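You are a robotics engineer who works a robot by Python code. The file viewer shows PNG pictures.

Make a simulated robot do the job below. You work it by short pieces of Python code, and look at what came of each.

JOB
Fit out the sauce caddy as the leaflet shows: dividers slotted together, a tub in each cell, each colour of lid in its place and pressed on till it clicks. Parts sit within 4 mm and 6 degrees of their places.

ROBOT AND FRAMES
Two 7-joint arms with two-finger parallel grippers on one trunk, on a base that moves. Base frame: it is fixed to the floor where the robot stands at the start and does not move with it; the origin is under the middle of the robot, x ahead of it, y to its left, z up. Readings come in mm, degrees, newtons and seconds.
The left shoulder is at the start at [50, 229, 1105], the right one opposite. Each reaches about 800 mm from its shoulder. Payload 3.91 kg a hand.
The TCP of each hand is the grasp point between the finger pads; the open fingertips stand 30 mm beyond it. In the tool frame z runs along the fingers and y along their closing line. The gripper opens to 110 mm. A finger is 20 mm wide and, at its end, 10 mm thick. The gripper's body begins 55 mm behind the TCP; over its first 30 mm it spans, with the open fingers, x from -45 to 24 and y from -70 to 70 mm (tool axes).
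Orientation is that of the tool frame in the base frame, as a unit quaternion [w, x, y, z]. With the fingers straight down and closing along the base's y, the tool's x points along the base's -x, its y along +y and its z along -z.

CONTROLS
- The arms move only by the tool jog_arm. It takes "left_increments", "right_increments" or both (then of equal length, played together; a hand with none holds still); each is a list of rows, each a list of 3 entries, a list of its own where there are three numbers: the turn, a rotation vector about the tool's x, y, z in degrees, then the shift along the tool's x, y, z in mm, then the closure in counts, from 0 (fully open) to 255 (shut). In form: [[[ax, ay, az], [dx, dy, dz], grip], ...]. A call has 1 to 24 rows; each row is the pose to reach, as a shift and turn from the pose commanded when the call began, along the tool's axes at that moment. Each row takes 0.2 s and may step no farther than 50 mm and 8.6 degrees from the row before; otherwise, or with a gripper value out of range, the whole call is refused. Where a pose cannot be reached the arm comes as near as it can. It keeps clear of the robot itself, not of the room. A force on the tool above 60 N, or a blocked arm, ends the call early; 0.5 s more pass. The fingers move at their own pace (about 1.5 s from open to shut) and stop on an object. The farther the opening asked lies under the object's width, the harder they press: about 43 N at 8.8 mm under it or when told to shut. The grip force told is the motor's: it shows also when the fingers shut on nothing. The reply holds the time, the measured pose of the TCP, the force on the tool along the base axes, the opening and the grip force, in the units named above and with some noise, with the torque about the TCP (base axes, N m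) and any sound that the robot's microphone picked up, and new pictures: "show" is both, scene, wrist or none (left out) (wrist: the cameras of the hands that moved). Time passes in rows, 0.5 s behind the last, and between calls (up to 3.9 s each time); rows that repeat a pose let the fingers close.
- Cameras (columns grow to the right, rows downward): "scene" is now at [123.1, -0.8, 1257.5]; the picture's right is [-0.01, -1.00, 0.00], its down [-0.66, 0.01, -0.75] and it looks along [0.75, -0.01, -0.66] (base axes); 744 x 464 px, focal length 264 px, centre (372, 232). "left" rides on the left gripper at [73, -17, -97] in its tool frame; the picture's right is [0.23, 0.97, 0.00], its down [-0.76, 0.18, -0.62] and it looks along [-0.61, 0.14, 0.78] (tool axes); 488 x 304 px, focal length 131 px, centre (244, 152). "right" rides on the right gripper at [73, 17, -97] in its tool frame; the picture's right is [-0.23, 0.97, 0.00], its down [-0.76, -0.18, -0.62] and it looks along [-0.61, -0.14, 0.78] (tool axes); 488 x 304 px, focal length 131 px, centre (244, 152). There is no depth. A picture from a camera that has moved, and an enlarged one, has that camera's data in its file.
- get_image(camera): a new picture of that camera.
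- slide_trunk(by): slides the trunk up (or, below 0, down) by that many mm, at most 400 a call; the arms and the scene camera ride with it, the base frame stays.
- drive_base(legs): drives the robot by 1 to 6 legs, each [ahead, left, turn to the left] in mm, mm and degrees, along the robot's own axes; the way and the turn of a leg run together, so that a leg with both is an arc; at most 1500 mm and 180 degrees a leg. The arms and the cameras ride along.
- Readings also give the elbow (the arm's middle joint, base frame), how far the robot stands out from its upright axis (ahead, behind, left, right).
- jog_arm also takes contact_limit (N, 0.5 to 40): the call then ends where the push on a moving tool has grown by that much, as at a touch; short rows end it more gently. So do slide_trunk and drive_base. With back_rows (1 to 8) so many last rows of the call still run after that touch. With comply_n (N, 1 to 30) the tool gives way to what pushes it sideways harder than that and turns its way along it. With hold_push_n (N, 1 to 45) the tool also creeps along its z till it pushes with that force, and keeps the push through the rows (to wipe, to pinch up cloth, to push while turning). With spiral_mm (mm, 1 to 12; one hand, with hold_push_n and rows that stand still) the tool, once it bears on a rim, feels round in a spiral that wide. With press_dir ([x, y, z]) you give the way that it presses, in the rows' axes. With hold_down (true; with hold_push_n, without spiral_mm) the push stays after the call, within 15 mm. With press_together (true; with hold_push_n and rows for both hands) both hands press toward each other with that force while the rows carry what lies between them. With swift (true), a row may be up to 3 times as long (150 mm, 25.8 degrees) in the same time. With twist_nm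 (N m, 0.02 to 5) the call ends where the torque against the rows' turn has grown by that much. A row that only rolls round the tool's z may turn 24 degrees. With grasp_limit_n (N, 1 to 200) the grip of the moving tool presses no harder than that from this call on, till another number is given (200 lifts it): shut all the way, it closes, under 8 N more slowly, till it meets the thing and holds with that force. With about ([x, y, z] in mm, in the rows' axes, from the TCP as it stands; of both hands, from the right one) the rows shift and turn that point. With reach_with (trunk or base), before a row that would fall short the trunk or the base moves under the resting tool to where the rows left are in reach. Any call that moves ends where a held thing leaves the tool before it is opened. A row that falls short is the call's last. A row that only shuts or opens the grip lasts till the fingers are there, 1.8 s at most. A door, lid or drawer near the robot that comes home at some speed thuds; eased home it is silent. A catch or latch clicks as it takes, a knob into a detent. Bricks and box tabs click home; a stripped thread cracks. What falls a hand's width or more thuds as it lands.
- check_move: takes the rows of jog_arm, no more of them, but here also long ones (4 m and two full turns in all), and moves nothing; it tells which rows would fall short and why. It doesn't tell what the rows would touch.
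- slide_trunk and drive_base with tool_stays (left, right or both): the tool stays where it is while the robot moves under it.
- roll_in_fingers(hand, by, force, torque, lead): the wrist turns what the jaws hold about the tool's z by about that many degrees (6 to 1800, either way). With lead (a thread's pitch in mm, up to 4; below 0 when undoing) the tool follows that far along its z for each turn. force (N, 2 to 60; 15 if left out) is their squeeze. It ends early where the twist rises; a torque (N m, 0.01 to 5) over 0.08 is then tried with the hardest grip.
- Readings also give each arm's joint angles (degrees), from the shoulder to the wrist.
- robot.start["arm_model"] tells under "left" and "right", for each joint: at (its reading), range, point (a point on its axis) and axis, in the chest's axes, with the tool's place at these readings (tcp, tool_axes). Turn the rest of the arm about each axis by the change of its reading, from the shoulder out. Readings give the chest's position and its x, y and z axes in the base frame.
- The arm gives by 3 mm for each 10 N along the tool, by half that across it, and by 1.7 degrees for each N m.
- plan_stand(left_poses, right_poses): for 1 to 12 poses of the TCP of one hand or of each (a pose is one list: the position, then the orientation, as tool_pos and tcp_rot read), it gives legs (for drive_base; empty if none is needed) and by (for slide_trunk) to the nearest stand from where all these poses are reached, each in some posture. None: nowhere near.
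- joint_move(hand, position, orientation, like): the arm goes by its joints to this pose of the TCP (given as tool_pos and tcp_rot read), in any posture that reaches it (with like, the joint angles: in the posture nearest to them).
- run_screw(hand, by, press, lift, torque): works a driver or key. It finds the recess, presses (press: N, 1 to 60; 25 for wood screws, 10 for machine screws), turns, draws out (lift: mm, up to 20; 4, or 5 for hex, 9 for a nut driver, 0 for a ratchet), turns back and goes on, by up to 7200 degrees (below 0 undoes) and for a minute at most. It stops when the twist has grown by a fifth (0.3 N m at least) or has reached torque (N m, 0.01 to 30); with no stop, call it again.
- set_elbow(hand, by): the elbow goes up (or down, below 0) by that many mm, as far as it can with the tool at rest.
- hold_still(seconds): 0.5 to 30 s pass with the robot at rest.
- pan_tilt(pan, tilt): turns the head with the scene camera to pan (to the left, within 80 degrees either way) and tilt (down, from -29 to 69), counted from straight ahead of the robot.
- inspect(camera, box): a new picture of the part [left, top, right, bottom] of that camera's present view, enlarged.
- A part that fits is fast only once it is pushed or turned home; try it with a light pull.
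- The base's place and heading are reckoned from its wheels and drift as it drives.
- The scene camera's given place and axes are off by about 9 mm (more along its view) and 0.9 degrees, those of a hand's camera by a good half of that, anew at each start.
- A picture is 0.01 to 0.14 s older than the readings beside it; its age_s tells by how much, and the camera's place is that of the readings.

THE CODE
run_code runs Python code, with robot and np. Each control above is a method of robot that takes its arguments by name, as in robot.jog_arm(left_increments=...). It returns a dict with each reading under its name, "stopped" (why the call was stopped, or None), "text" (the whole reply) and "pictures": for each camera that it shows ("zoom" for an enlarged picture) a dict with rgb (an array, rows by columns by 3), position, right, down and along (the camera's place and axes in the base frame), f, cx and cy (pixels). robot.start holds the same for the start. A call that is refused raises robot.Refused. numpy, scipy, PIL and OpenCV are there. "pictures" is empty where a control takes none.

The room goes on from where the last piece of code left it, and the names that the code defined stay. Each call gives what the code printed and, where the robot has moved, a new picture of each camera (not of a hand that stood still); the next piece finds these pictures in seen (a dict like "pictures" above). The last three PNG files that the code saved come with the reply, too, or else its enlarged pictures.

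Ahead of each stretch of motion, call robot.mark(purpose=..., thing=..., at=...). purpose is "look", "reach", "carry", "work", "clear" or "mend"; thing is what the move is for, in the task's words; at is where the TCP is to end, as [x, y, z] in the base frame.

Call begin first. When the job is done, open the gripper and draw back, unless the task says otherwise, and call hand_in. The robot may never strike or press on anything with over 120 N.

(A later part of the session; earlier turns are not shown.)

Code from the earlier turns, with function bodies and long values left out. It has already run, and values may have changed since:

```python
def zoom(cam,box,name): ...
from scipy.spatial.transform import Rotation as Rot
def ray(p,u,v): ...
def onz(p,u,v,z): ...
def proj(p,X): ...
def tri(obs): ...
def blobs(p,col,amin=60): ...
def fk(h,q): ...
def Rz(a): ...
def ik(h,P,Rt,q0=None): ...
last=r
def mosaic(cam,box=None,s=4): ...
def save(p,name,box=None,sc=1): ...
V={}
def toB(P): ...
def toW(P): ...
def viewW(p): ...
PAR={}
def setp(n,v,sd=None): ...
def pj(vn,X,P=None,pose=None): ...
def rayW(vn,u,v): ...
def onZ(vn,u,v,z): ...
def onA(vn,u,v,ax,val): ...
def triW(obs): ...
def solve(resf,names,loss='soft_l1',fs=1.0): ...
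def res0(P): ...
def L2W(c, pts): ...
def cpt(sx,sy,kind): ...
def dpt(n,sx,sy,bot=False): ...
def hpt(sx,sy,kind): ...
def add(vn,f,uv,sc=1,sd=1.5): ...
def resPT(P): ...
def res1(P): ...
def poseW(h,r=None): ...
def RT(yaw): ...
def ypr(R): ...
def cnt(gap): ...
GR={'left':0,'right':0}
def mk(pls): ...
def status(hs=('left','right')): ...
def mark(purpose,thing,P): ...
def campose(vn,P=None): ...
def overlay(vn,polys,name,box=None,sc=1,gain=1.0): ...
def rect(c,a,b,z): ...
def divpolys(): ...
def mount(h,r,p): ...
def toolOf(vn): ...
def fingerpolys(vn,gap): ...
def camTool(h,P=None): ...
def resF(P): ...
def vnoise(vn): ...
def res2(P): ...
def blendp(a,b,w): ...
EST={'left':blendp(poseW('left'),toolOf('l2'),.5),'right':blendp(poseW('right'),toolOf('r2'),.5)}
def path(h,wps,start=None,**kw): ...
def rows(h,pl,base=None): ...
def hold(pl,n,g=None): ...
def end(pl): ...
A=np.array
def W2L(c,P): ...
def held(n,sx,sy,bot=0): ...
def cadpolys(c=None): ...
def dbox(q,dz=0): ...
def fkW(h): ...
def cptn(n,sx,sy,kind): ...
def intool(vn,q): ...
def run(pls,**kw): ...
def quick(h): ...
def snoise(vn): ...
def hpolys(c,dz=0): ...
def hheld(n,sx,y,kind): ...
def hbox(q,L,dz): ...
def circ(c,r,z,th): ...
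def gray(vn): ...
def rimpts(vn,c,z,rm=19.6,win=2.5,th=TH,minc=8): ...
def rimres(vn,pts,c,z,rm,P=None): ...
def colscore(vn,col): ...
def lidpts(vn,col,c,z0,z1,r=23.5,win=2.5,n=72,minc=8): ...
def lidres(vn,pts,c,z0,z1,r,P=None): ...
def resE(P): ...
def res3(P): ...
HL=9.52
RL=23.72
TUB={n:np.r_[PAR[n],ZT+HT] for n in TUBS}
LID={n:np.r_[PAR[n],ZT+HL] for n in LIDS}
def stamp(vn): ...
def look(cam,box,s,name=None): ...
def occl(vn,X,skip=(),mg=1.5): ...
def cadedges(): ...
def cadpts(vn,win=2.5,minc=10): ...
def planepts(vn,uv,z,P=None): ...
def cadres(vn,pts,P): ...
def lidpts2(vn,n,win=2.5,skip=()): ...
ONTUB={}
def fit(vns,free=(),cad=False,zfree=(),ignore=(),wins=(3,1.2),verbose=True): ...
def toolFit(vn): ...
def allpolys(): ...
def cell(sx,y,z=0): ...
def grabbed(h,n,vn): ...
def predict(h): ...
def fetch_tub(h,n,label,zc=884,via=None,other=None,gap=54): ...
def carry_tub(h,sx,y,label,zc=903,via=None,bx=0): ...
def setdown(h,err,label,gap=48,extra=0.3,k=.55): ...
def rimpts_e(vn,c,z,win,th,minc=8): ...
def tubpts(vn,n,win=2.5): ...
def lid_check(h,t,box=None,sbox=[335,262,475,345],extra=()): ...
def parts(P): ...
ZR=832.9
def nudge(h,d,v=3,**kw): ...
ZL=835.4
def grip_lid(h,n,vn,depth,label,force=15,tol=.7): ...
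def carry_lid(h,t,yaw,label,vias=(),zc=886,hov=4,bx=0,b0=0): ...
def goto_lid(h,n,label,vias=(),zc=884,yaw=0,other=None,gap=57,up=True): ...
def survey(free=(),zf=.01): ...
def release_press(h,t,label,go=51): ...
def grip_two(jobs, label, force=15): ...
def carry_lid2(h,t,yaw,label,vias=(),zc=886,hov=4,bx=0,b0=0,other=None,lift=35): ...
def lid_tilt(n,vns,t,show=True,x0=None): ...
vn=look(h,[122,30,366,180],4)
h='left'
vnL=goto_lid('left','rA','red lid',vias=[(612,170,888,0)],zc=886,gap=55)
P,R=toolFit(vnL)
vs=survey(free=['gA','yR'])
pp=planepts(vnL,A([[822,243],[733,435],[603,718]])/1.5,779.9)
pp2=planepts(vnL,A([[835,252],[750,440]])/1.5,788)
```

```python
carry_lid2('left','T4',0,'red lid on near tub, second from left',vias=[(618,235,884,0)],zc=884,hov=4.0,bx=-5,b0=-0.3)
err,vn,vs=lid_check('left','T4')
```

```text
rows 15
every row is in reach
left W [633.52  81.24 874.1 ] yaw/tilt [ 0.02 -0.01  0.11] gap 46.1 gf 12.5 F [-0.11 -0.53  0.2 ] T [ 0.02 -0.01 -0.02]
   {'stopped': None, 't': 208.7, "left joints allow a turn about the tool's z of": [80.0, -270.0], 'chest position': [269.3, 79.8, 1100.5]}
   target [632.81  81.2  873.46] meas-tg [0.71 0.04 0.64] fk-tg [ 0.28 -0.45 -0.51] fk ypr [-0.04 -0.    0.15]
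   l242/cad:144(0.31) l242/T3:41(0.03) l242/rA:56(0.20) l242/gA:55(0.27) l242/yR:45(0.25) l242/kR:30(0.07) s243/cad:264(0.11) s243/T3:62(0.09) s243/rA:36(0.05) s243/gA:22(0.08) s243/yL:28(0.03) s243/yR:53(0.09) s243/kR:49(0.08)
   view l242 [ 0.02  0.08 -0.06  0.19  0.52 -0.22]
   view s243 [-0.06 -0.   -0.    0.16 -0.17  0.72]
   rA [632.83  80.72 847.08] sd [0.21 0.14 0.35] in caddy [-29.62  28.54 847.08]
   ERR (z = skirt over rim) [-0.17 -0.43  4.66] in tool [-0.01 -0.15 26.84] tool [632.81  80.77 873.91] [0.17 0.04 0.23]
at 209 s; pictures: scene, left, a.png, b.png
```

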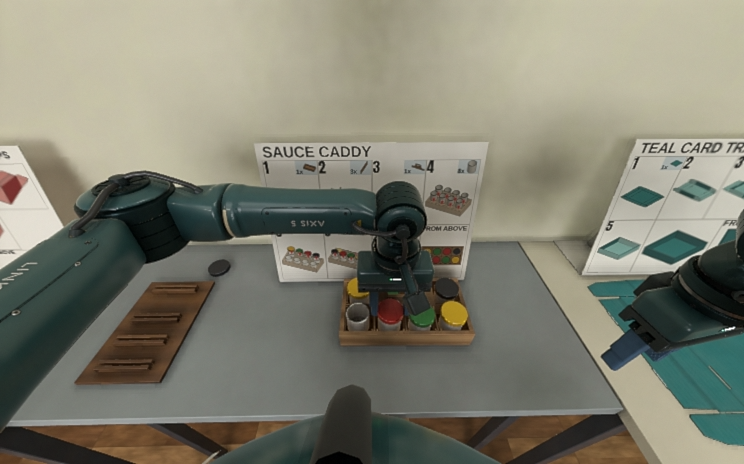

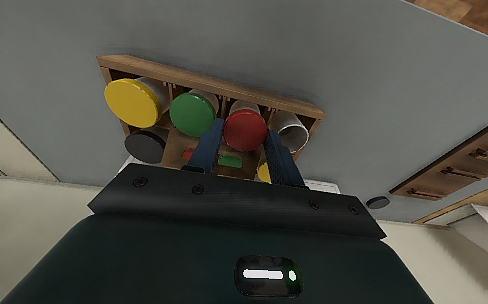

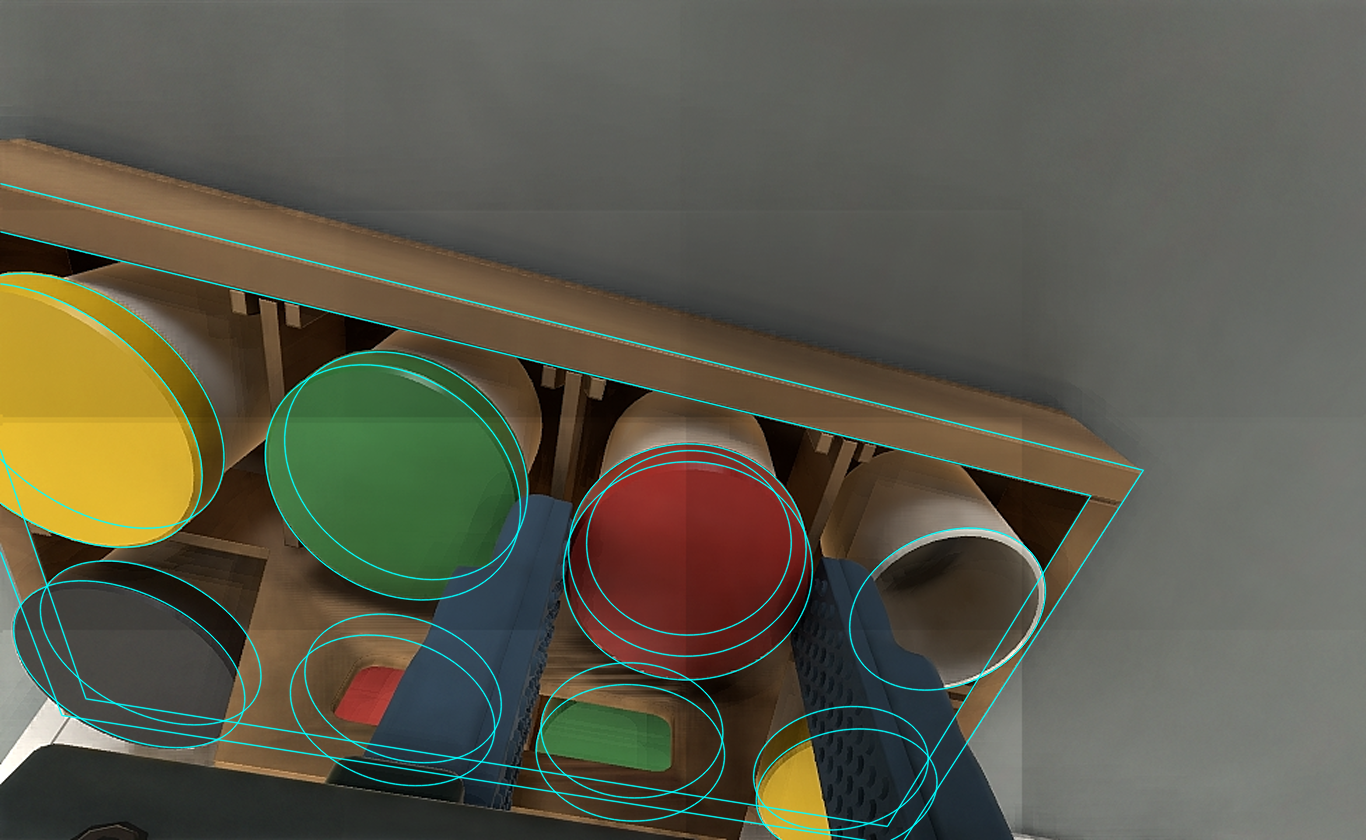

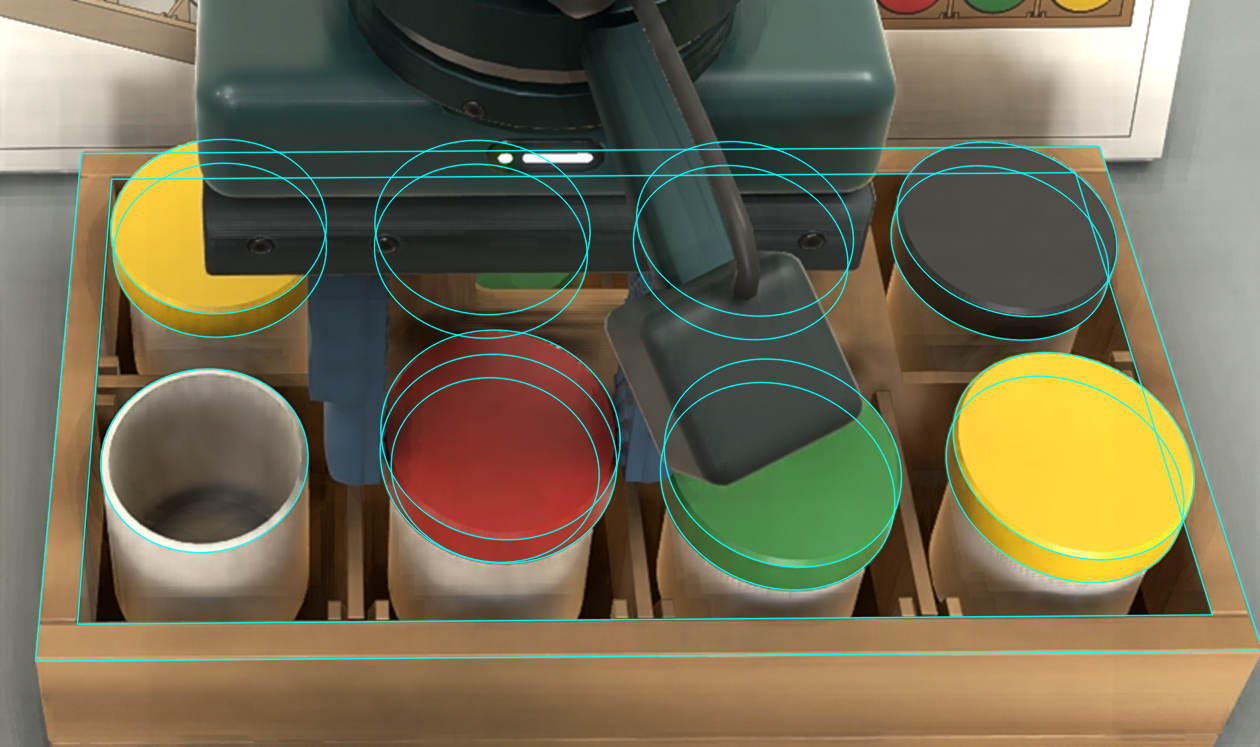

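```python
h='left'
nudge(h,[-0.05,0.3,-5.9],v=1.8,contact_limit=2.5)
err,vn,vs=lid_check('left','T4')
x=lid_tilt('rA',[vn,vs],'T4',show=False)
```

```text
left W [632.46  79.74 869.2 ] yaw/tilt [ 0.02 -0.01  0.11] gap 46.1 gf 12.7 F [-0.33  0.14  2.7 ] T [ 0.03 -0.04  0.01]
   {'stopped': None, 't': 209.7, "left joints allow a turn about the tool's z of": [80.0, -270.0], 'chest position': [269.2, 79.9, 1100.6]}
   target [633.    81.52 867.79] meas-tg [-0.54 -1.78  1.41] fk-tg [-0.31 -0.61  0.8 ] fk ypr [0.01 0.06 0.16]
   l244/cad:145(0.50) l244/T3:41(0.02) l244/rA:60(0.17) l244/gA:52(0.31) l244/yR:43(0.31) l244/kR:24(0.04) s245/cad:264(0.15) s245/T3:63(0.10) s245/rA:35(0.11) s245/gA:14(0.24) s245/yL:29(0.08) s245/yR:54(0.11) s245/kR:48(0.08)
   view l244 [ 0.03  0.03 -0.1  -0.69  0.25 -0.59]
   view s245 [-0.05 -0.01 -0.01  0.24 -0.11  0.73]
   rA [632.17  80.92 842.84] sd [0.21 0.14 0.34] in caddy [-30.28  28.74 842.84]
   ERR (z = skirt over rim) [-0.83 -0.23  0.42] in tool [-0.06 -0.22 26.94] tool [632.1   81.11 869.79] [0.11 0.03 0.07]
rA top [632.11  81.06 842.89] rotX,rotY [-1.53 -0.75] med 0.13666273635404558 n [64, 36]
   skirt centre - rim centre [-0.78 -0.35  0.47]  near/far skirt z over rim 0.1873445236100224 0.7616346900334747
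at 210 s; pictures: scene, left, a.png, b.png
```

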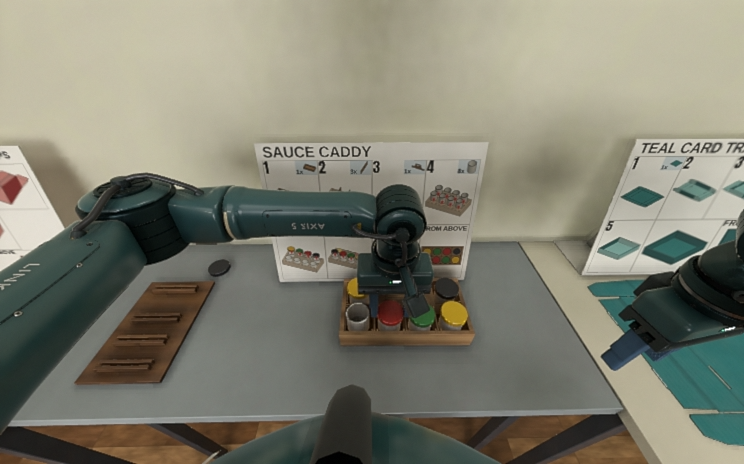

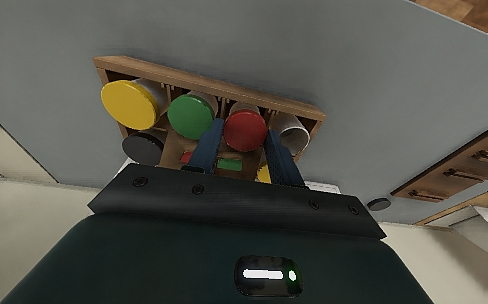

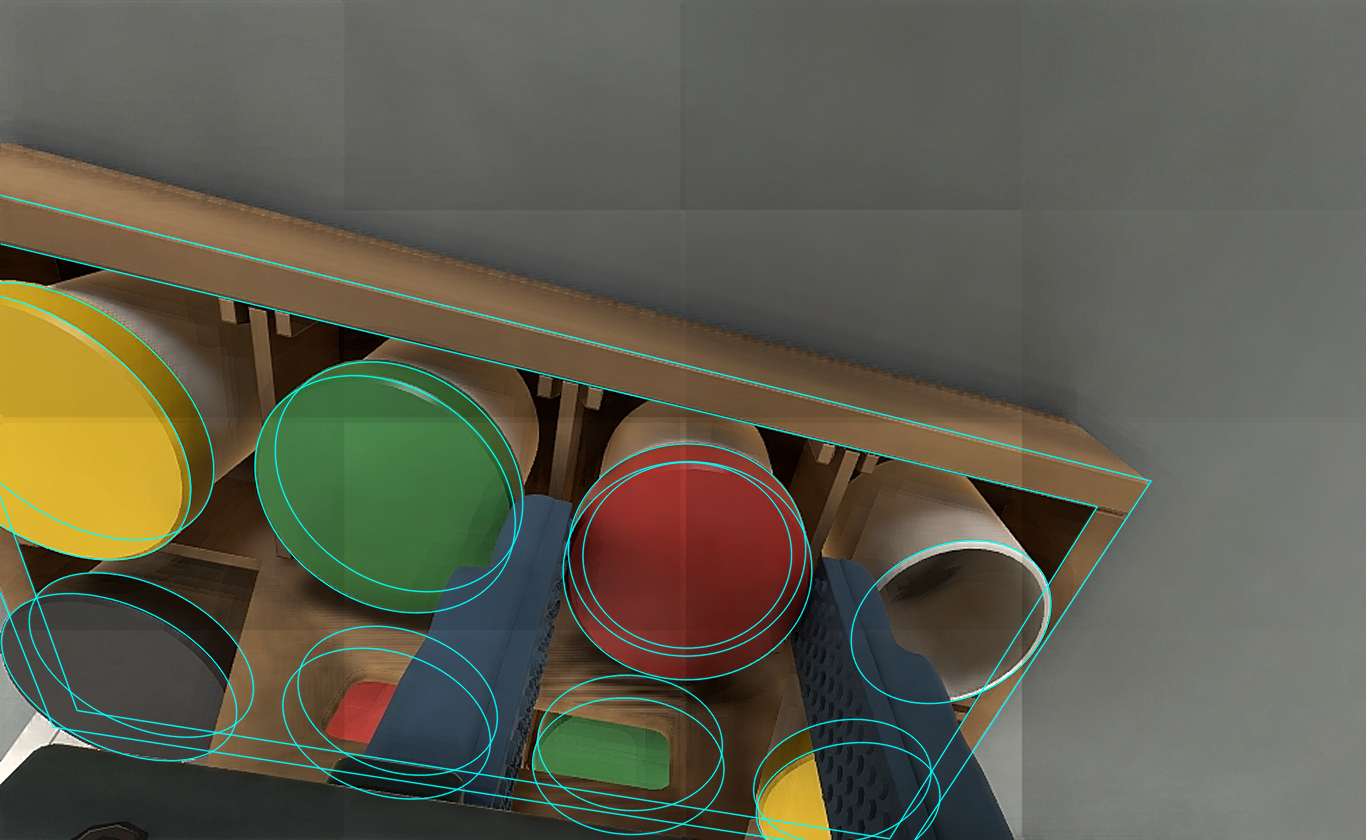

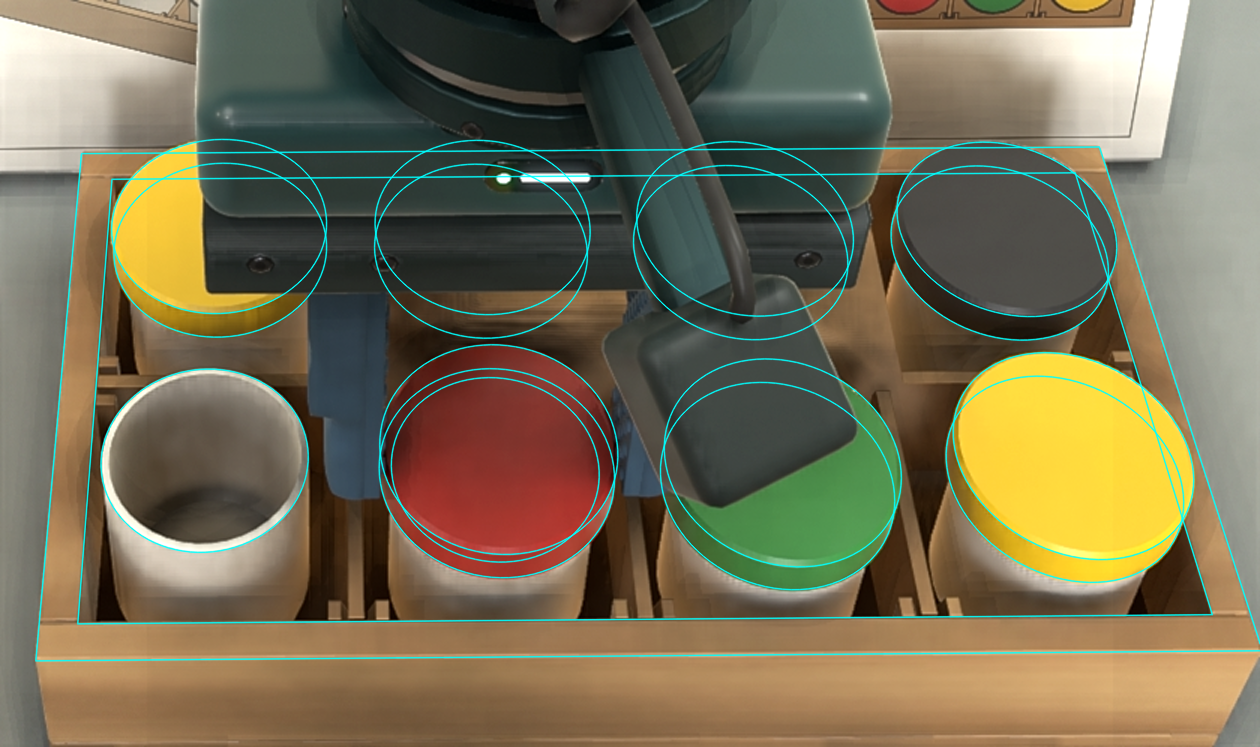

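```python
h='left'
p0,Rc=EST[h];g=GR[h]
mark('carry','red lid on near tub, second from left',p0+[.75,.25,-.6])
run({h:[(p0+d,Rc,g) for d in A([[.2,.05,1.3],[.75,.25,1.5],[.75,.25,.4],[.75,.25,-.7]])]},contact_limit=3)
err,vn,vs=lid_check('left','T4')
x=lid_tilt('rA',[vn,vs],'T4',show=False)
```

```text
left W [632.95  81.55 869.1 ] yaw/tilt [0.02 0.1  0.12] gap 46.6 gf 12.9 F [-0.06  0.9   2.9 ] T [ 0.07 -0.01 -0.03]
   {'stopped': None, 't': 210.8, "left joints allow a turn about the tool's z of": [80.0, -270.0], 'chest position': [269.1, 79.8, 1100.6]}
   target [633.56  81.14 867.58] meas-tg [-0.61  0.41  1.52] fk-tg [-0.07 -0.19 -0.23] fk ypr [0.1  0.05 0.18]
   l246/cad:141(0.50) l246/T3:39(0.11) l246/rA:56(0.18) l246/gA:54(0.32) l246/yR:41(0.22) l246/kR:21(0.05) s247/cad:264(0.11) s247/T3:61(0.10) s247/rA:30(0.25) s247/gA:18(0.12) s247/yL:25(0.07) s247/yR:54(0.09) s247/kR:50(0.08)
   view l246 [ 0.04  0.04 -0.03  0.06  0.01  0.12]
   view s247 [-0.06 -0.01 -0.01  0.24 -0.26  0.72]
   rA [633.01  81.04 841.98] sd [0.21 0.14 0.38] in caddy [-29.45  28.86 841.98]
   ERR (z = skirt over rim) [ 0.01 -0.12 -0.44] in tool [ 0.06 -0.07 26.85] tool [633.02  80.97 868.83] [0.21 0.11 0.27]
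rA top [632.76  81.09 842.26] rotX,rotY [-1.46 -4.83] med 0.14923216989745391 n [65, 41]
   skirt centre - rim centre [ 0.55 -0.3  -0.12]  near/far skirt z over rim -1.9759590461966354 1.7318883455558307
at 211 s; pictures: scene, a.png, b.png
```

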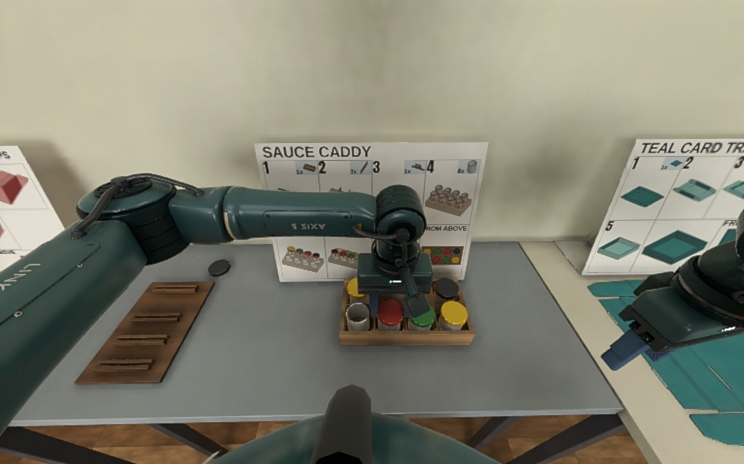

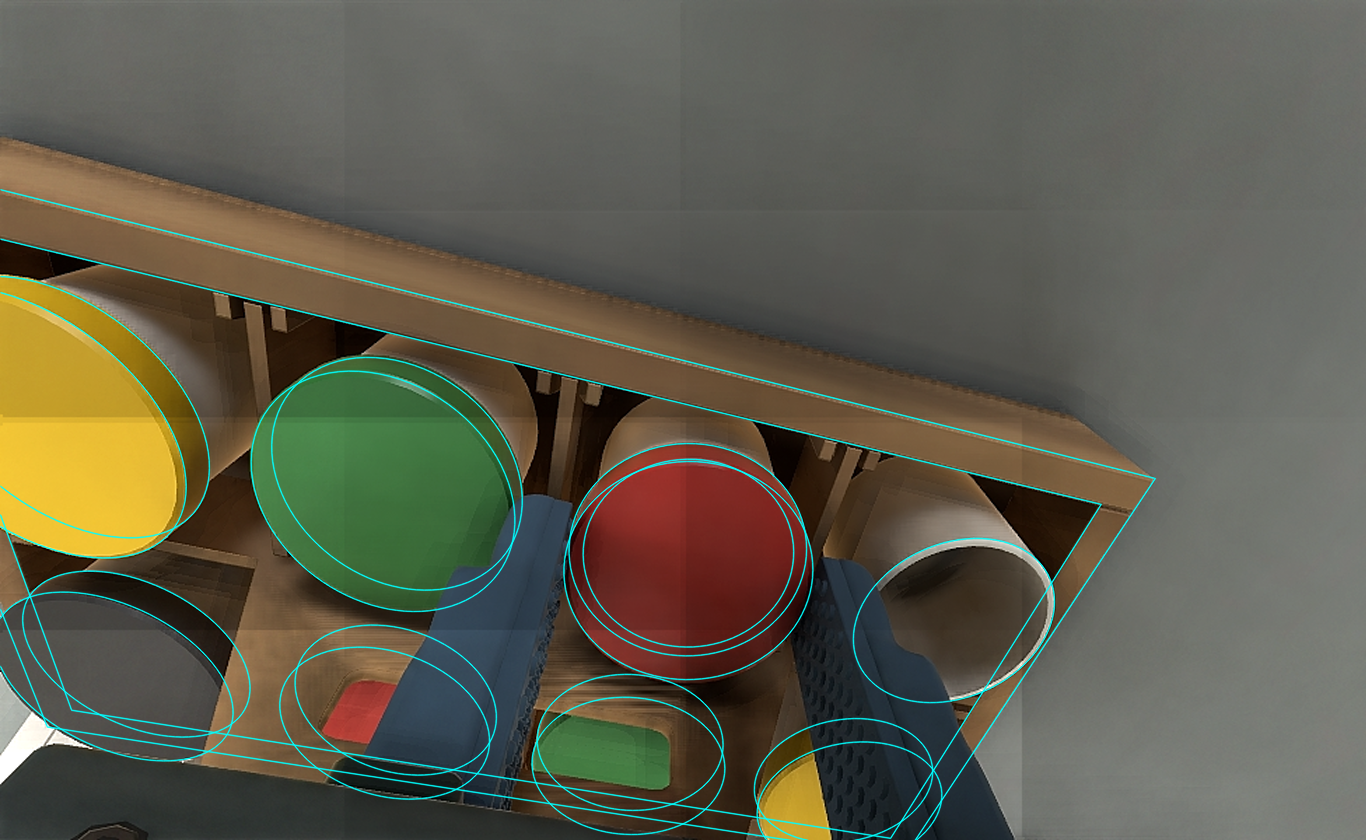

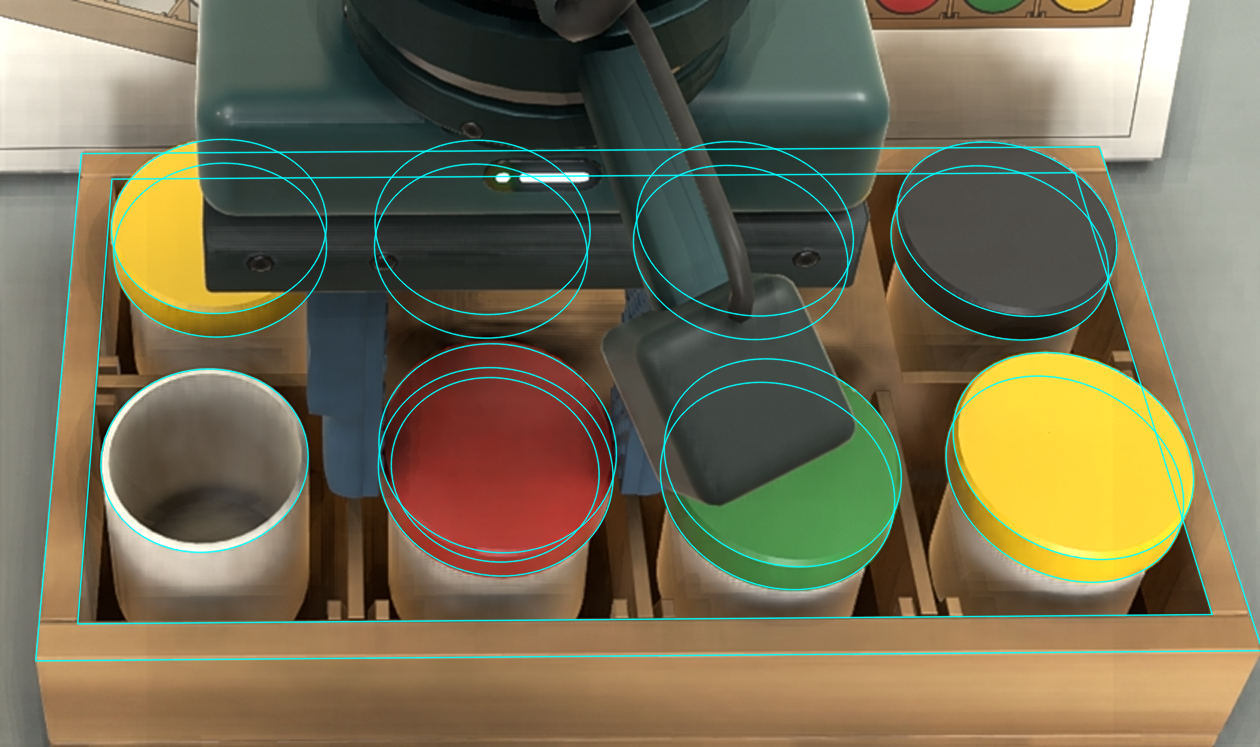

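```python
z1=look('left',[213,96,279,156],6);z2=look('scene',[366,294,414,338],6)
for z,v in [(z1,vn),(z2,vs)]: PAR['v_'+z]=PAR['v_'+v].copy()
th=np.linspace(0,2*np.pi,73)
def cyl(c,r,zs): return [np.c_[c[0]+r*np.cos(th),c[1]+r*np.sin(th),z+0*th] for z in zs]
Rl=Rot.from_rotvec(np.radians([x[3],x[4],0])).as_matrix()
PL=[np.c_[r*np.cos(th),r*np.sin(th),z+0*th]@Rl.T+x[:3] for r,z in [(RL-1,0),(RL,-HL)]]
overlay(z1,PL+cyl(TUB['T4'],21,[ZR-23,ZR-46]),'a.png',None,2.4,2.0);overlay(z2,PL+cyl(TUB['T4'],21,[ZR-15,ZR-30]),'b.png',None,3.4,1.6)
overlay(z1,[],'c.png',None,2.4,2.2)
```

```text
at 211 s; pictures: a.png, b.png, c.png
```

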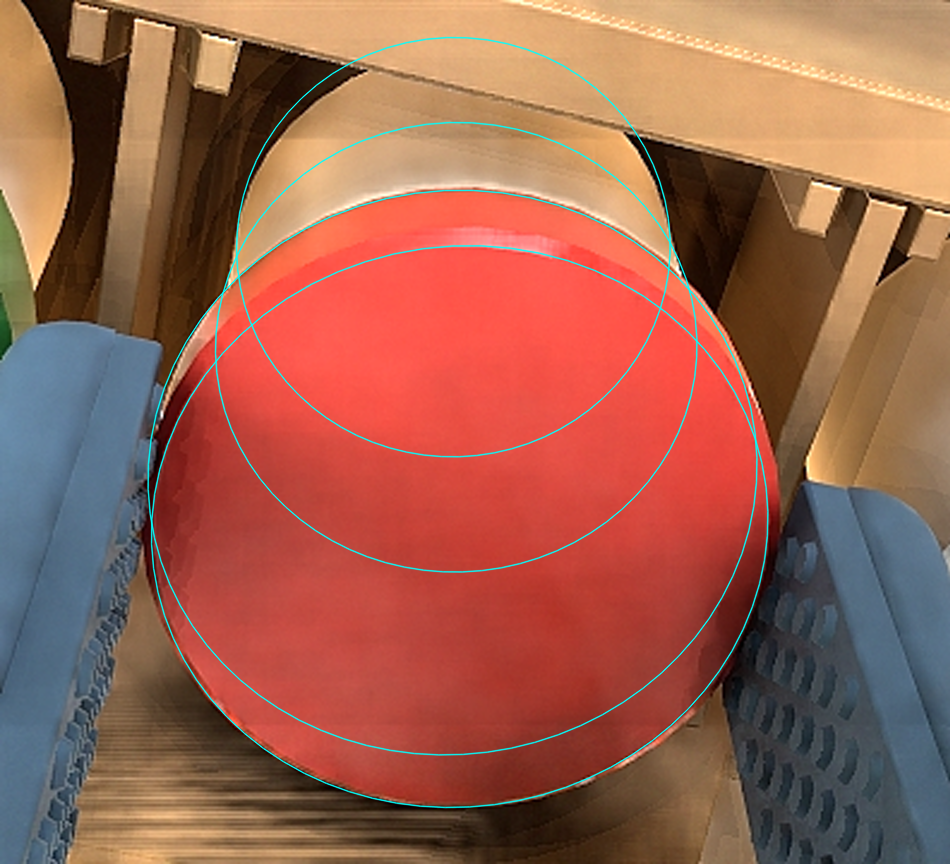

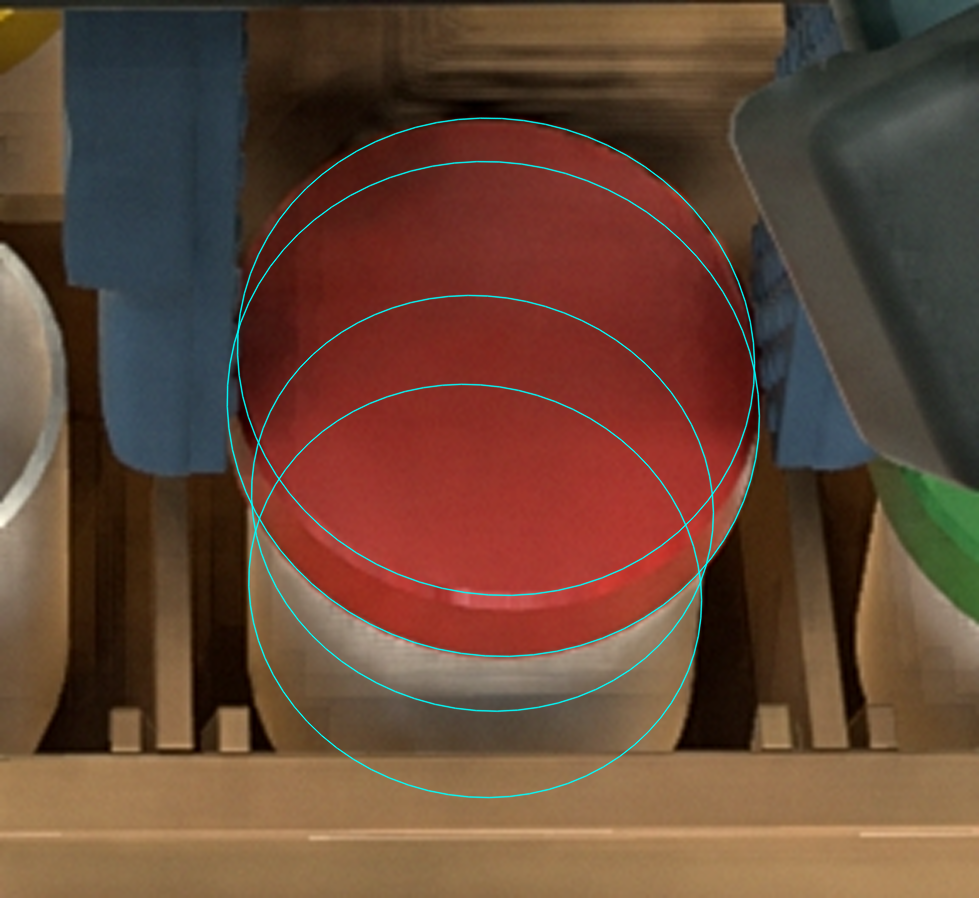

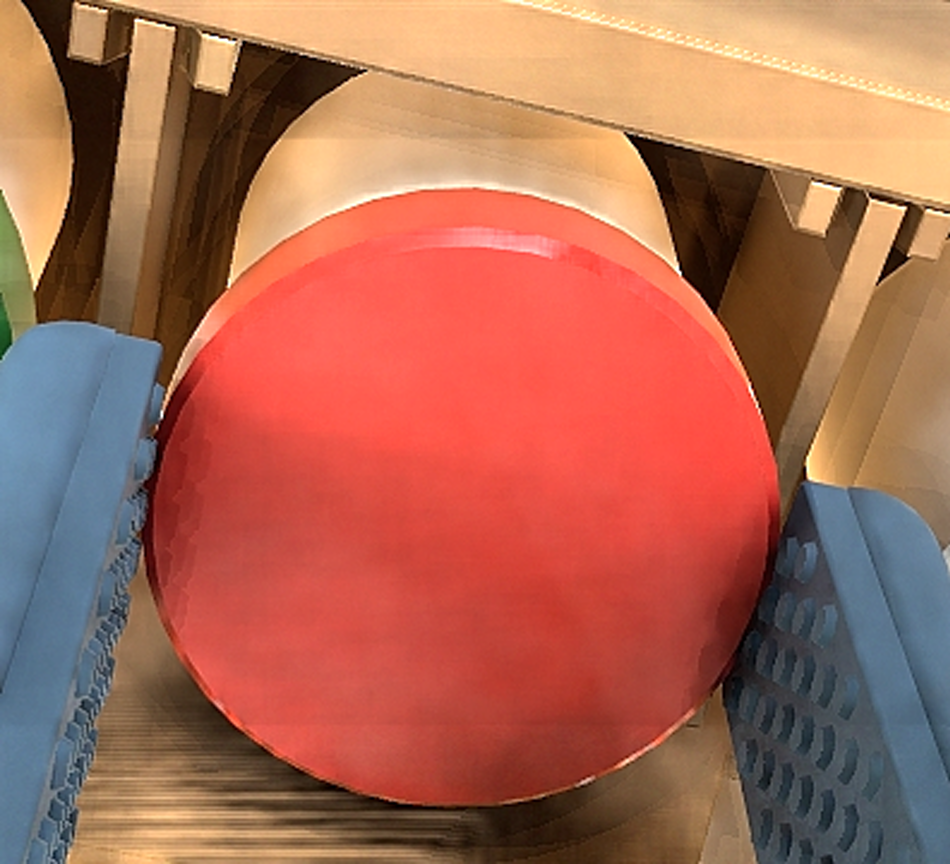

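```python
h='left'
p0,Rc=EST[h];g=GR[h]
mark('carry','red lid on near tub, second from left',p0+[0,.8,-.5])
run({h:[(p0+d,Rc,g) for d in A([[0,.1,1.6],[-.05,.85,2.0],[-.05,.85,.6],[-.05,.85,-.5]])]},contact_limit=3)
err,vn,vs=lid_check('left','T4')
x=lid_tilt('rA',[vn,vs],'T4',show=True)
```

```text
left W [632.95  81.55 867.9 ] yaw/tilt [ 0.02 -0.01  0.11] gap 46.2 gf 12.3 F [-0.16 -0.84  0.3 ] T [ 0.05  0.03 -0.01]
   {'stopped': "stopped in row 4 (left hand): the force on the tool changed by as much as was asked; the commanded pose now lies on the row's line, as far along as the tool got", 't': 212.4, "left joints allow a turn about the tool's z of": [80.0, -270.0], 'chest position': [269.2, 79.8, 1100.5], 'stopped in row 4 (left hand)': "the force on the tool changed by as much as was asked; the commanded pose now lies on the row's line, as far along as the tool got"}
   target [633.3   82.14 867.61] meas-tg [-0.35 -0.59  0.29] fk-tg [-0.42 -0.34 -0.9 ] fk ypr [-0.01  0.03  0.27]
   l250/cad:141(0.49) l250/T3:39(0.10) l250/rA:38(0.18) l250/gA:54(0.34) l250/yR:39(0.26) l250/kR:22(0.04) s251/cad:261(0.11) s251/T3:61(0.09) s251/rA:24(0.24) s251/gA:19(0.08) s251/yL:25(0.04) s251/yR:53(0.09) s251/kR:51(0.08)
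   view l250 [ 0.    0.   -0.07 -0.63  0.59  0.44]
   view s251 [-0.06 -0.   -0.01  0.16 -0.19  0.77]
   rA [632.73  81.81 841.3 ] sd [0.24 0.16 0.46] in caddy [-29.73  29.63 841.3 ]
   ERR (z = skirt over rim) [-0.27  0.66 -1.12] in tool [ 0.03  0.04 26.93] tool [632.75  81.68 868.23] [0.12 0.03 0.2 ]
rA top [632.32  81.74 841.71] rotX,rotY [-0.01 -7.44] med 0.11920241224363437 n [59, 36]
   skirt centre - rim centre [ 0.54  0.58 -0.63]  near/far skirt z over rim -3.475890768597992 2.2197195785763597
at 212 s; pictures: scene, a.png, b.png
```

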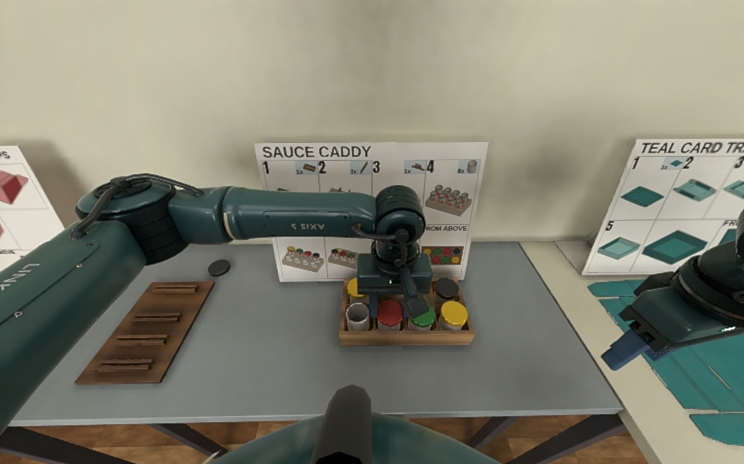

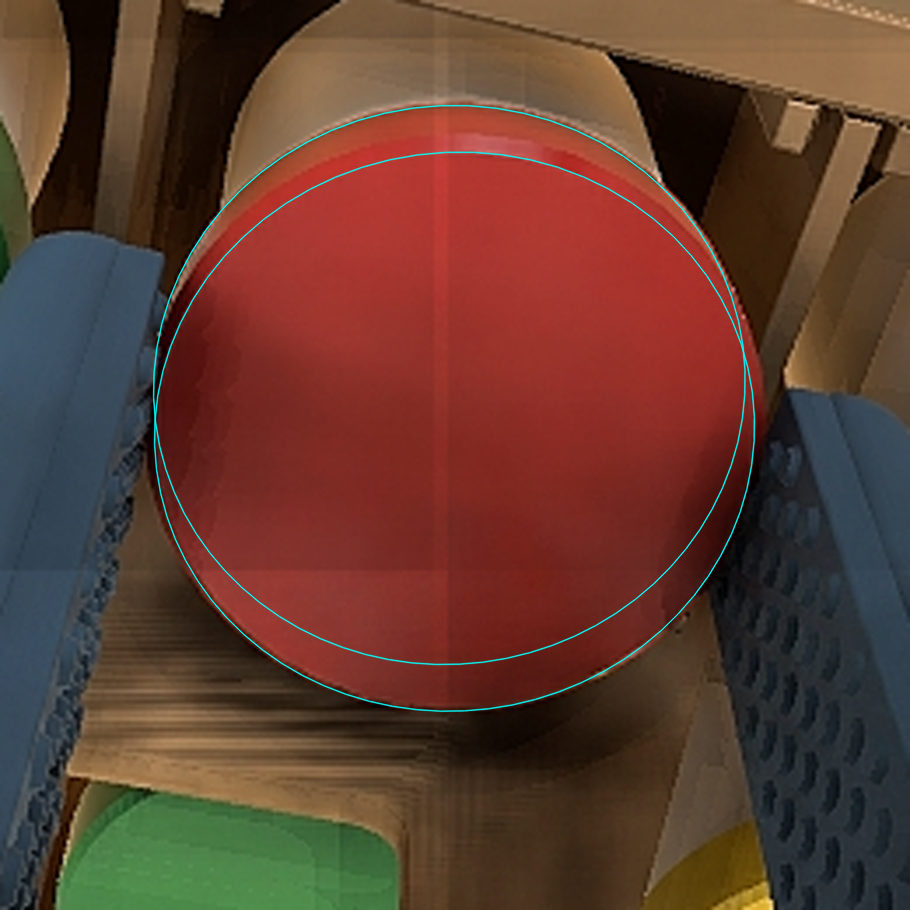

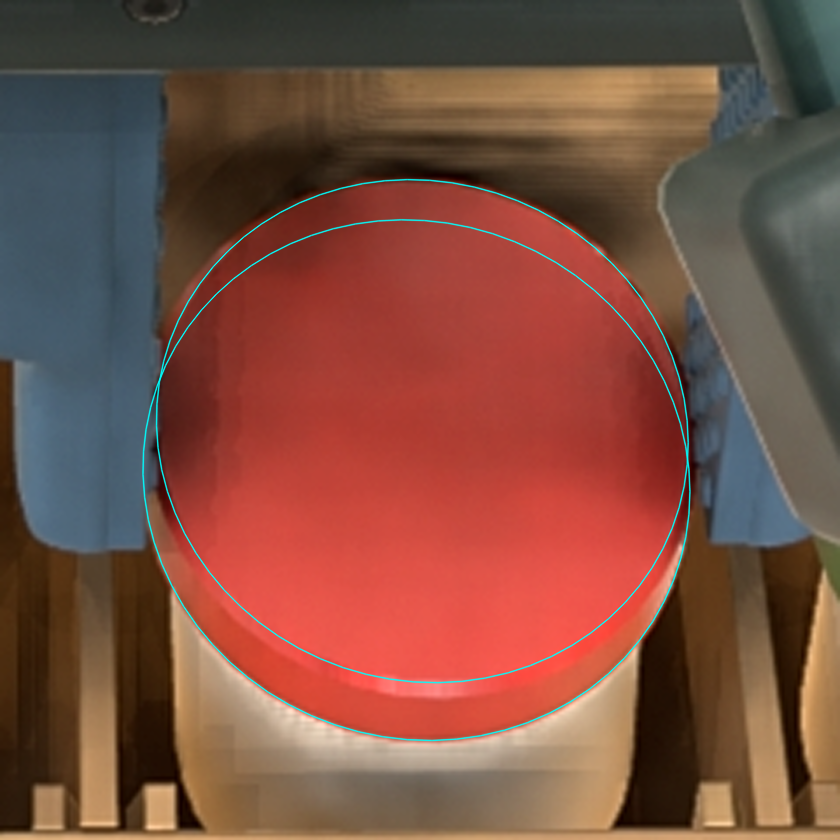

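```python
from scipy.ndimage import map_coordinates, gaussian_filter
def wallpts(v,c,zb=789.,thr=12):
    # silhouette of the tub's wall and foot: search along normals of the predicted outline
    im=gaussian_filter(V[v]['rgb'].astype(float).mean(2),1.0)
    R,t=campose(v);a0=np.arctan2(*(t[:2]-c[:2])[::-1])
    out=[]
    cands=[]
    dist=np.linalg.norm(t[:2]-c[:2]);al=np.arccos(21/dist)
    for s in(-1,1):
        for z in np.arange(zb,826,2.): a=a0+s*al;cands.append((np.r_[c[:2]+21*A([np.cos(a),np.sin(a)]),z],A([np.cos(a),np.sin(a),0])))
    for a in a0+np.linspace(-al,al,41): cands.append((np.r_[c[:2]+21*A([np.cos(a),np.sin(a)]),zb],A([np.cos(a),np.sin(a),0])))
    for X,nv in cands:
        ds=np.linspace(-4,2.5,66);uv=pj(v,X+ds[:,None]*nv);pr=map_coordinates(im,[uv[:,1]-.5,uv[:,0]-.5],order=1)
        gr=-np.gradient(pr);k=np.argmax(gr)
        if 2<k<63 and pr[max(k-8,0)]-pr[min(k+8,65)]>thr:
            w=np.clip(gr[max(k-5,0):k+6],0,None)**2;d=(w*ds[max(k-5,0):k+6]).sum()/w.sum()
            out.append(np.r_[np.degrees(np.arctan2(nv[1],nv[0])-a0+np.pi)%360-180,X[2],d,pr[max(k-8,0)],pr[min(k+8,65)]])
    return A(out)
W={v:wallpts(v,TUB['T4']) for v in ['l242','l244','l246','l250']}
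np.set_printoptions(linewidth=200)
for v,w in W.items():
    w=w[(w[:,4]<45)&(w[:,3]>45)]
    f=w[np.abs(w[:,1]-789)<.1];print(v,' '.join('%d:%.1f'%(a,d) for a,_,d,_,_ in f[np.argsort(f[:,0])]))
    s=w[w[:,1]>790];print('    ',' '.join('%s%d:%.1f'%('+-'[int(a<0)],z,d) for a,z,d,_,_ in s))
for v in ['s243','s245','s247','s251']:
    w=wallpts(v,TUB['T4'],zb=801.);w=w[(w[:,4]<50)&(w[:,3]>55)&(w[:,1]>801.5)];print(v,' '.join('%s%d:%.1f'%('+-'[int(a<0)],z,d) for a,z,d,_,_ in w))
```

```text
l242 -72:-0.1 -72:-0.1 -69:-0.1 -65:-0.1 -62:-0.2 -58:-0.2 -54:-0.3 25:-0.3 29:-0.4 32:-0.4 36:-0.3 40:-0.3 43:-0.3 47:-0.4 51:-0.3 54:-0.3 58:-0.4 62:-0.3 65:-0.3 69:-0.2 72:-0.2 72:-0.2
     -791:-0.1 -793:-0.0 -795:-0.1 -797:-0.1 -799:-0.0 -801:-0.1 -803:-0.0 -805:-0.1 -807:-0.1 -809:0.0 -811:0.1 -813:0.3 -815:0.8 -817:1.1 -819:1.4 -821:1.7 -823:2.0 -825:2.2 +791:-0.1 +793:-0.2 +795:-0.1 +797:-0.2 +799:-0.1 +801:-0.2 +803:-0.1 +805:-0.1 +807:-0.0 +809:-0.0 +811:0.3 +813:0.8 +815:1.2 +817:1.5 +819:1.8 +821:2.1
l244 -73:-0.1 -73:-0.1 -69:-0.1 -65:-0.1 -62:-0.1 -58:-0.1 -54:-0.3 25:-0.5 29:-0.4 32:-0.4 36:-0.4 40:-0.4 43:-0.4 47:-0.4 51:-0.4 54:-0.3 58:-0.4 62:-0.3 65:-0.3 69:-0.2 73:-0.2 73:-0.2
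     -791:-0.0 -793:-0.0 -795:-0.0 -797:-0.0 -799:-0.0 -801:0.1 -803:0.1 -805:0.4 -807:0.8 -809:1.3 -811:1.6 -813:1.9 -815:2.2 +791:-0.2 +793:-0.2 +795:-0.2 +797:-0.2 +799:-0.2 +801:-0.1 +803:-0.1 +805:0.0 +807:0.5 +809:0.9 +811:1.3 +813:1.6 +815:1.8 +817:2.1
l246 -72:-0.3 -72:-0.3 -69:-0.4 -65:-0.4 -61:-0.5 -58:-0.5 -54:-0.6 25:-0.7 29:-0.7 32:-0.7 36:-0.6 40:-0.6 43:-0.6 47:-0.5 51:-0.5 54:-0.3 58:-0.4 61:-0.3 65:-0.2 69:-0.1 72:-0.1 72:-0.1
     -791:-0.3 -793:-0.3 -795:-0.3 -797:-0.3 -799:-0.3 -801:-0.3 -803:-0.3 -805:-0.2 -807:-0.1 -809:0.3 -811:0.7 -813:1.0 -815:1.3 -817:1.5 -819:1.8 -821:2.1 -823:2.2 -825:2.3 +791:-0.0 +793:-0.1 +795:-0.1 +797:-0.1 +799:-0.1 +801:-0.2 +803:-0.2 +805:-0.1 +807:-0.0 +809:0.4 +811:0.8 +813:1.1 +815:1.4 +817:1.7 +819:2.0
l250 -72:-0.4 -72:-0.4 -69:-0.4 -65:-0.4 -61:-0.5 -58:-0.5 -54:-0.6 21:-1.0 25:-0.8 29:-0.8 32:-0.8 36:-0.7 40:-0.7 43:-0.7 47:-0.6 51:-0.5 54:-0.5 58:-0.4 61:-0.4 65:-0.2 69:-0.1 72:-0.1 72:-0.1
     -791:-0.3 -793:-0.3 -795:-0.3 -797:-0.2 -799:-0.2 -801:-0.1 -803:0.0 -805:0.1 -807:0.6 -809:1.0 -811:1.4 -813:1.7 -815:1.9 +791:-0.0 +793:-0.1 +795:-0.0 +797:-0.1 +799:-0.2 +801:-0.2 +803:-0.3 +805:-0.3 +807:-0.3 +809:-0.2 +811:0.2 +813:0.5 +815:0.8 +817:1.1 +819:1.3 +821:1.5
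s243 -803:0.1 -805:0.0 -807:0.0 -809:-0.0 -811:0.0 -813:-0.0 -815:0.0 -817:0.0 -819:0.2 -821:0.4 -823:0.9 -825:1.2 +803:0.0 +805:-0.0 +807:0.0 +809:-0.0 +811:0.0 +813:-0.0 +815:0.1 +817:0.2 +819:0.6 +821:1.2 +823:1.6 +825:2.0
s245 -803:0.1 -805:0.1 -807:0.1 -809:0.0 -811:0.1 -813:0.2 -815:0.3 -817:0.9 -819:1.2 -825:-0.8 +803:-0.0 +805:-0.1 +807:-0.0 +809:-0.0 +811:0.1 +813:0.5 +815:1.1 +817:1.6 +819:2.0
s247 -803:0.1 -805:0.2 -807:0.2 -809:0.2 -811:0.3 -813:0.4 -815:0.4 -817:0.9 -819:1.3 -821:1.6 -825:-0.6 +803:-0.2 +805:-0.3 +807:-0.3 +809:-0.3 +811:-0.3 +813:-0.1 +815:0.4 +817:1.0 +819:1.4 +821:1.7 +823:2.0
s251 -803:0.3 -805:0.4 -807:0.5 -809:0.5 -811:0.7 -813:0.7 -815:1.2 -817:1.8 -819:2.1 -823:-0.2 -825:0.3 +803:-0.3 +805:-0.4 +807:-0.5 +809:-0.6 +811:-0.6 +813:-0.4 +815:0.1 +817:0.5 +819:0.9 +821:1.2 +823:1.5 +825:1.7
at 212 s; pictures: none, as the robot has not moved
```

```python
h='left'
p0,Rc=EST[h];g=GR[h]
mark('mend','red lid on near tub, second from left',p0+[0,0,2.5])
run({h:[(p0+d,Rc,g) for d in A([[0,-.05,1.5],[0,-.15,2.5]])]})
def tubwall(vn,vs,t):
    w=wallpts(vn,TUB[t]);w=w[(w[:,4]<45)&(w[:,3]>45)]
    f=w[np.abs(w[:,1]-789)<.1];print(vn,' '.join('%d:%.1f'%(a,d) for a,_,d,_,_ in f[np.argsort(f[:,0])]))
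    s=w[(w[:,1]>790)&(w[:,1]<812)];print('    ',' '.join('%s%d:%.1f'%('+-'[int(a<0)],z,d) for a,z,d,_,_ in s))
    w=wallpts(vs,TUB[t],zb=801.);w=w[(w[:,4]<50)&(w[:,3]>55)&(w[:,1]>801.5)&(w[:,1]<818)];print(vs,' '.join('%s%d:%.1f'%('+-'[int(a<0)],z,d) for a,z,d,_,_ in w))
err,vn,vs=lid_check('left','T4')
x=lid_tilt('rA',[vn,vs],'T4',show=True);tubwall(vn,vs,'T4')
```

```text
left W [633.13  81.68 870.2 ] yaw/tilt [ 0.02 -0.01  0.11] gap 46.2 gf 12.3 F [ 0.4  -0.54  0.1 ] T [ 0.04 -0.    0.03]
   {'stopped': None, 't': 213.0, "left joints allow a turn about the tool's z of": [80.0, -270.0], 'chest position': [269.3, 79.8, 1100.5]}
   target [632.95  81.4  870.4 ] meas-tg [ 0.18  0.28 -0.2 ] fk-tg [ 0.4   0.24 -0.9 ] fk ypr [0.02 0.06 0.07]
   l252/cad:143(0.30) l252/T3:41(0.09) l252/rA:39(0.19) l252/gA:54(0.29) l252/yR:41(0.22) l252/kR:21(0.04) s253/cad:264(0.11) s253/T3:61(0.09) s253/rA:24(0.28) s253/gA:20(0.06) s253/yL:27(0.03) s253/yR:51(0.08) s253/kR:50(0.08)
   view l252 [-0.    0.06 -0.01  0.38  0.7  -0.46]
   view s253 [-0.07  0.   -0.01  0.11 -0.29  0.83]
   rA [632.85  81.93 843.47] sd [0.23 0.16 0.44] in caddy [-29.62  29.75 843.47]
   ERR (z = skirt over rim) [-0.16  0.77  1.05] in tool [ 0.05  0.08 26.95] tool [632.9   81.77 870.42] [ 0.16 -0.02  0.15]
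rA top [632.45  81.81 843.87] rotX,rotY [ 0.19 -7.24] med 0.09215966122408403 n [59, 36]
   skirt centre - rim centre [0.64 0.69 1.53]  near/far skirt z over rim -1.2469667451366604 4.2987186439390825
l252 -72:-0.3 -72:-0.3 -69:-0.3 -65:-0.3 -61:-0.4 -58:-0.4 -54:-0.5 25:-0.8 29:-0.8 32:-0.8 36:-0.7 40:-0.7 43:-0.7 47:-0.6 50:-0.6 54:-0.6 58:-0.6 61:-0.5 65:-0.4 69:-0.4 72:-0.3 72:-0.3
     -791:-0.2 -793:-0.2 -795:-0.2 -797:-0.2 -799:-0.2 -801:-0.2 -803:-0.2 -805:-0.1 -807:0.0 -809:0.5 -811:0.9 +791:-0.2 +793:-0.3 +795:-0.3 +797:-0.3 +799:-0.2 +801:-0.3 +803:-0.3 +805:-0.3 +807:-0.2 +809:-0.2 +811:-0.1
s253 -803:0.2 -805:0.2 -807:0.2 -809:0.2 -811:0.2 -813:0.3 -815:0.6 -817:1.2 +803:-0.2 +805:-0.2 +807:-0.2 +809:-0.2 +811:-0.2 +813:-0.2 +815:-0.1 +817:-0.0
at 213 s; pictures: scene, a.png, b.png
```

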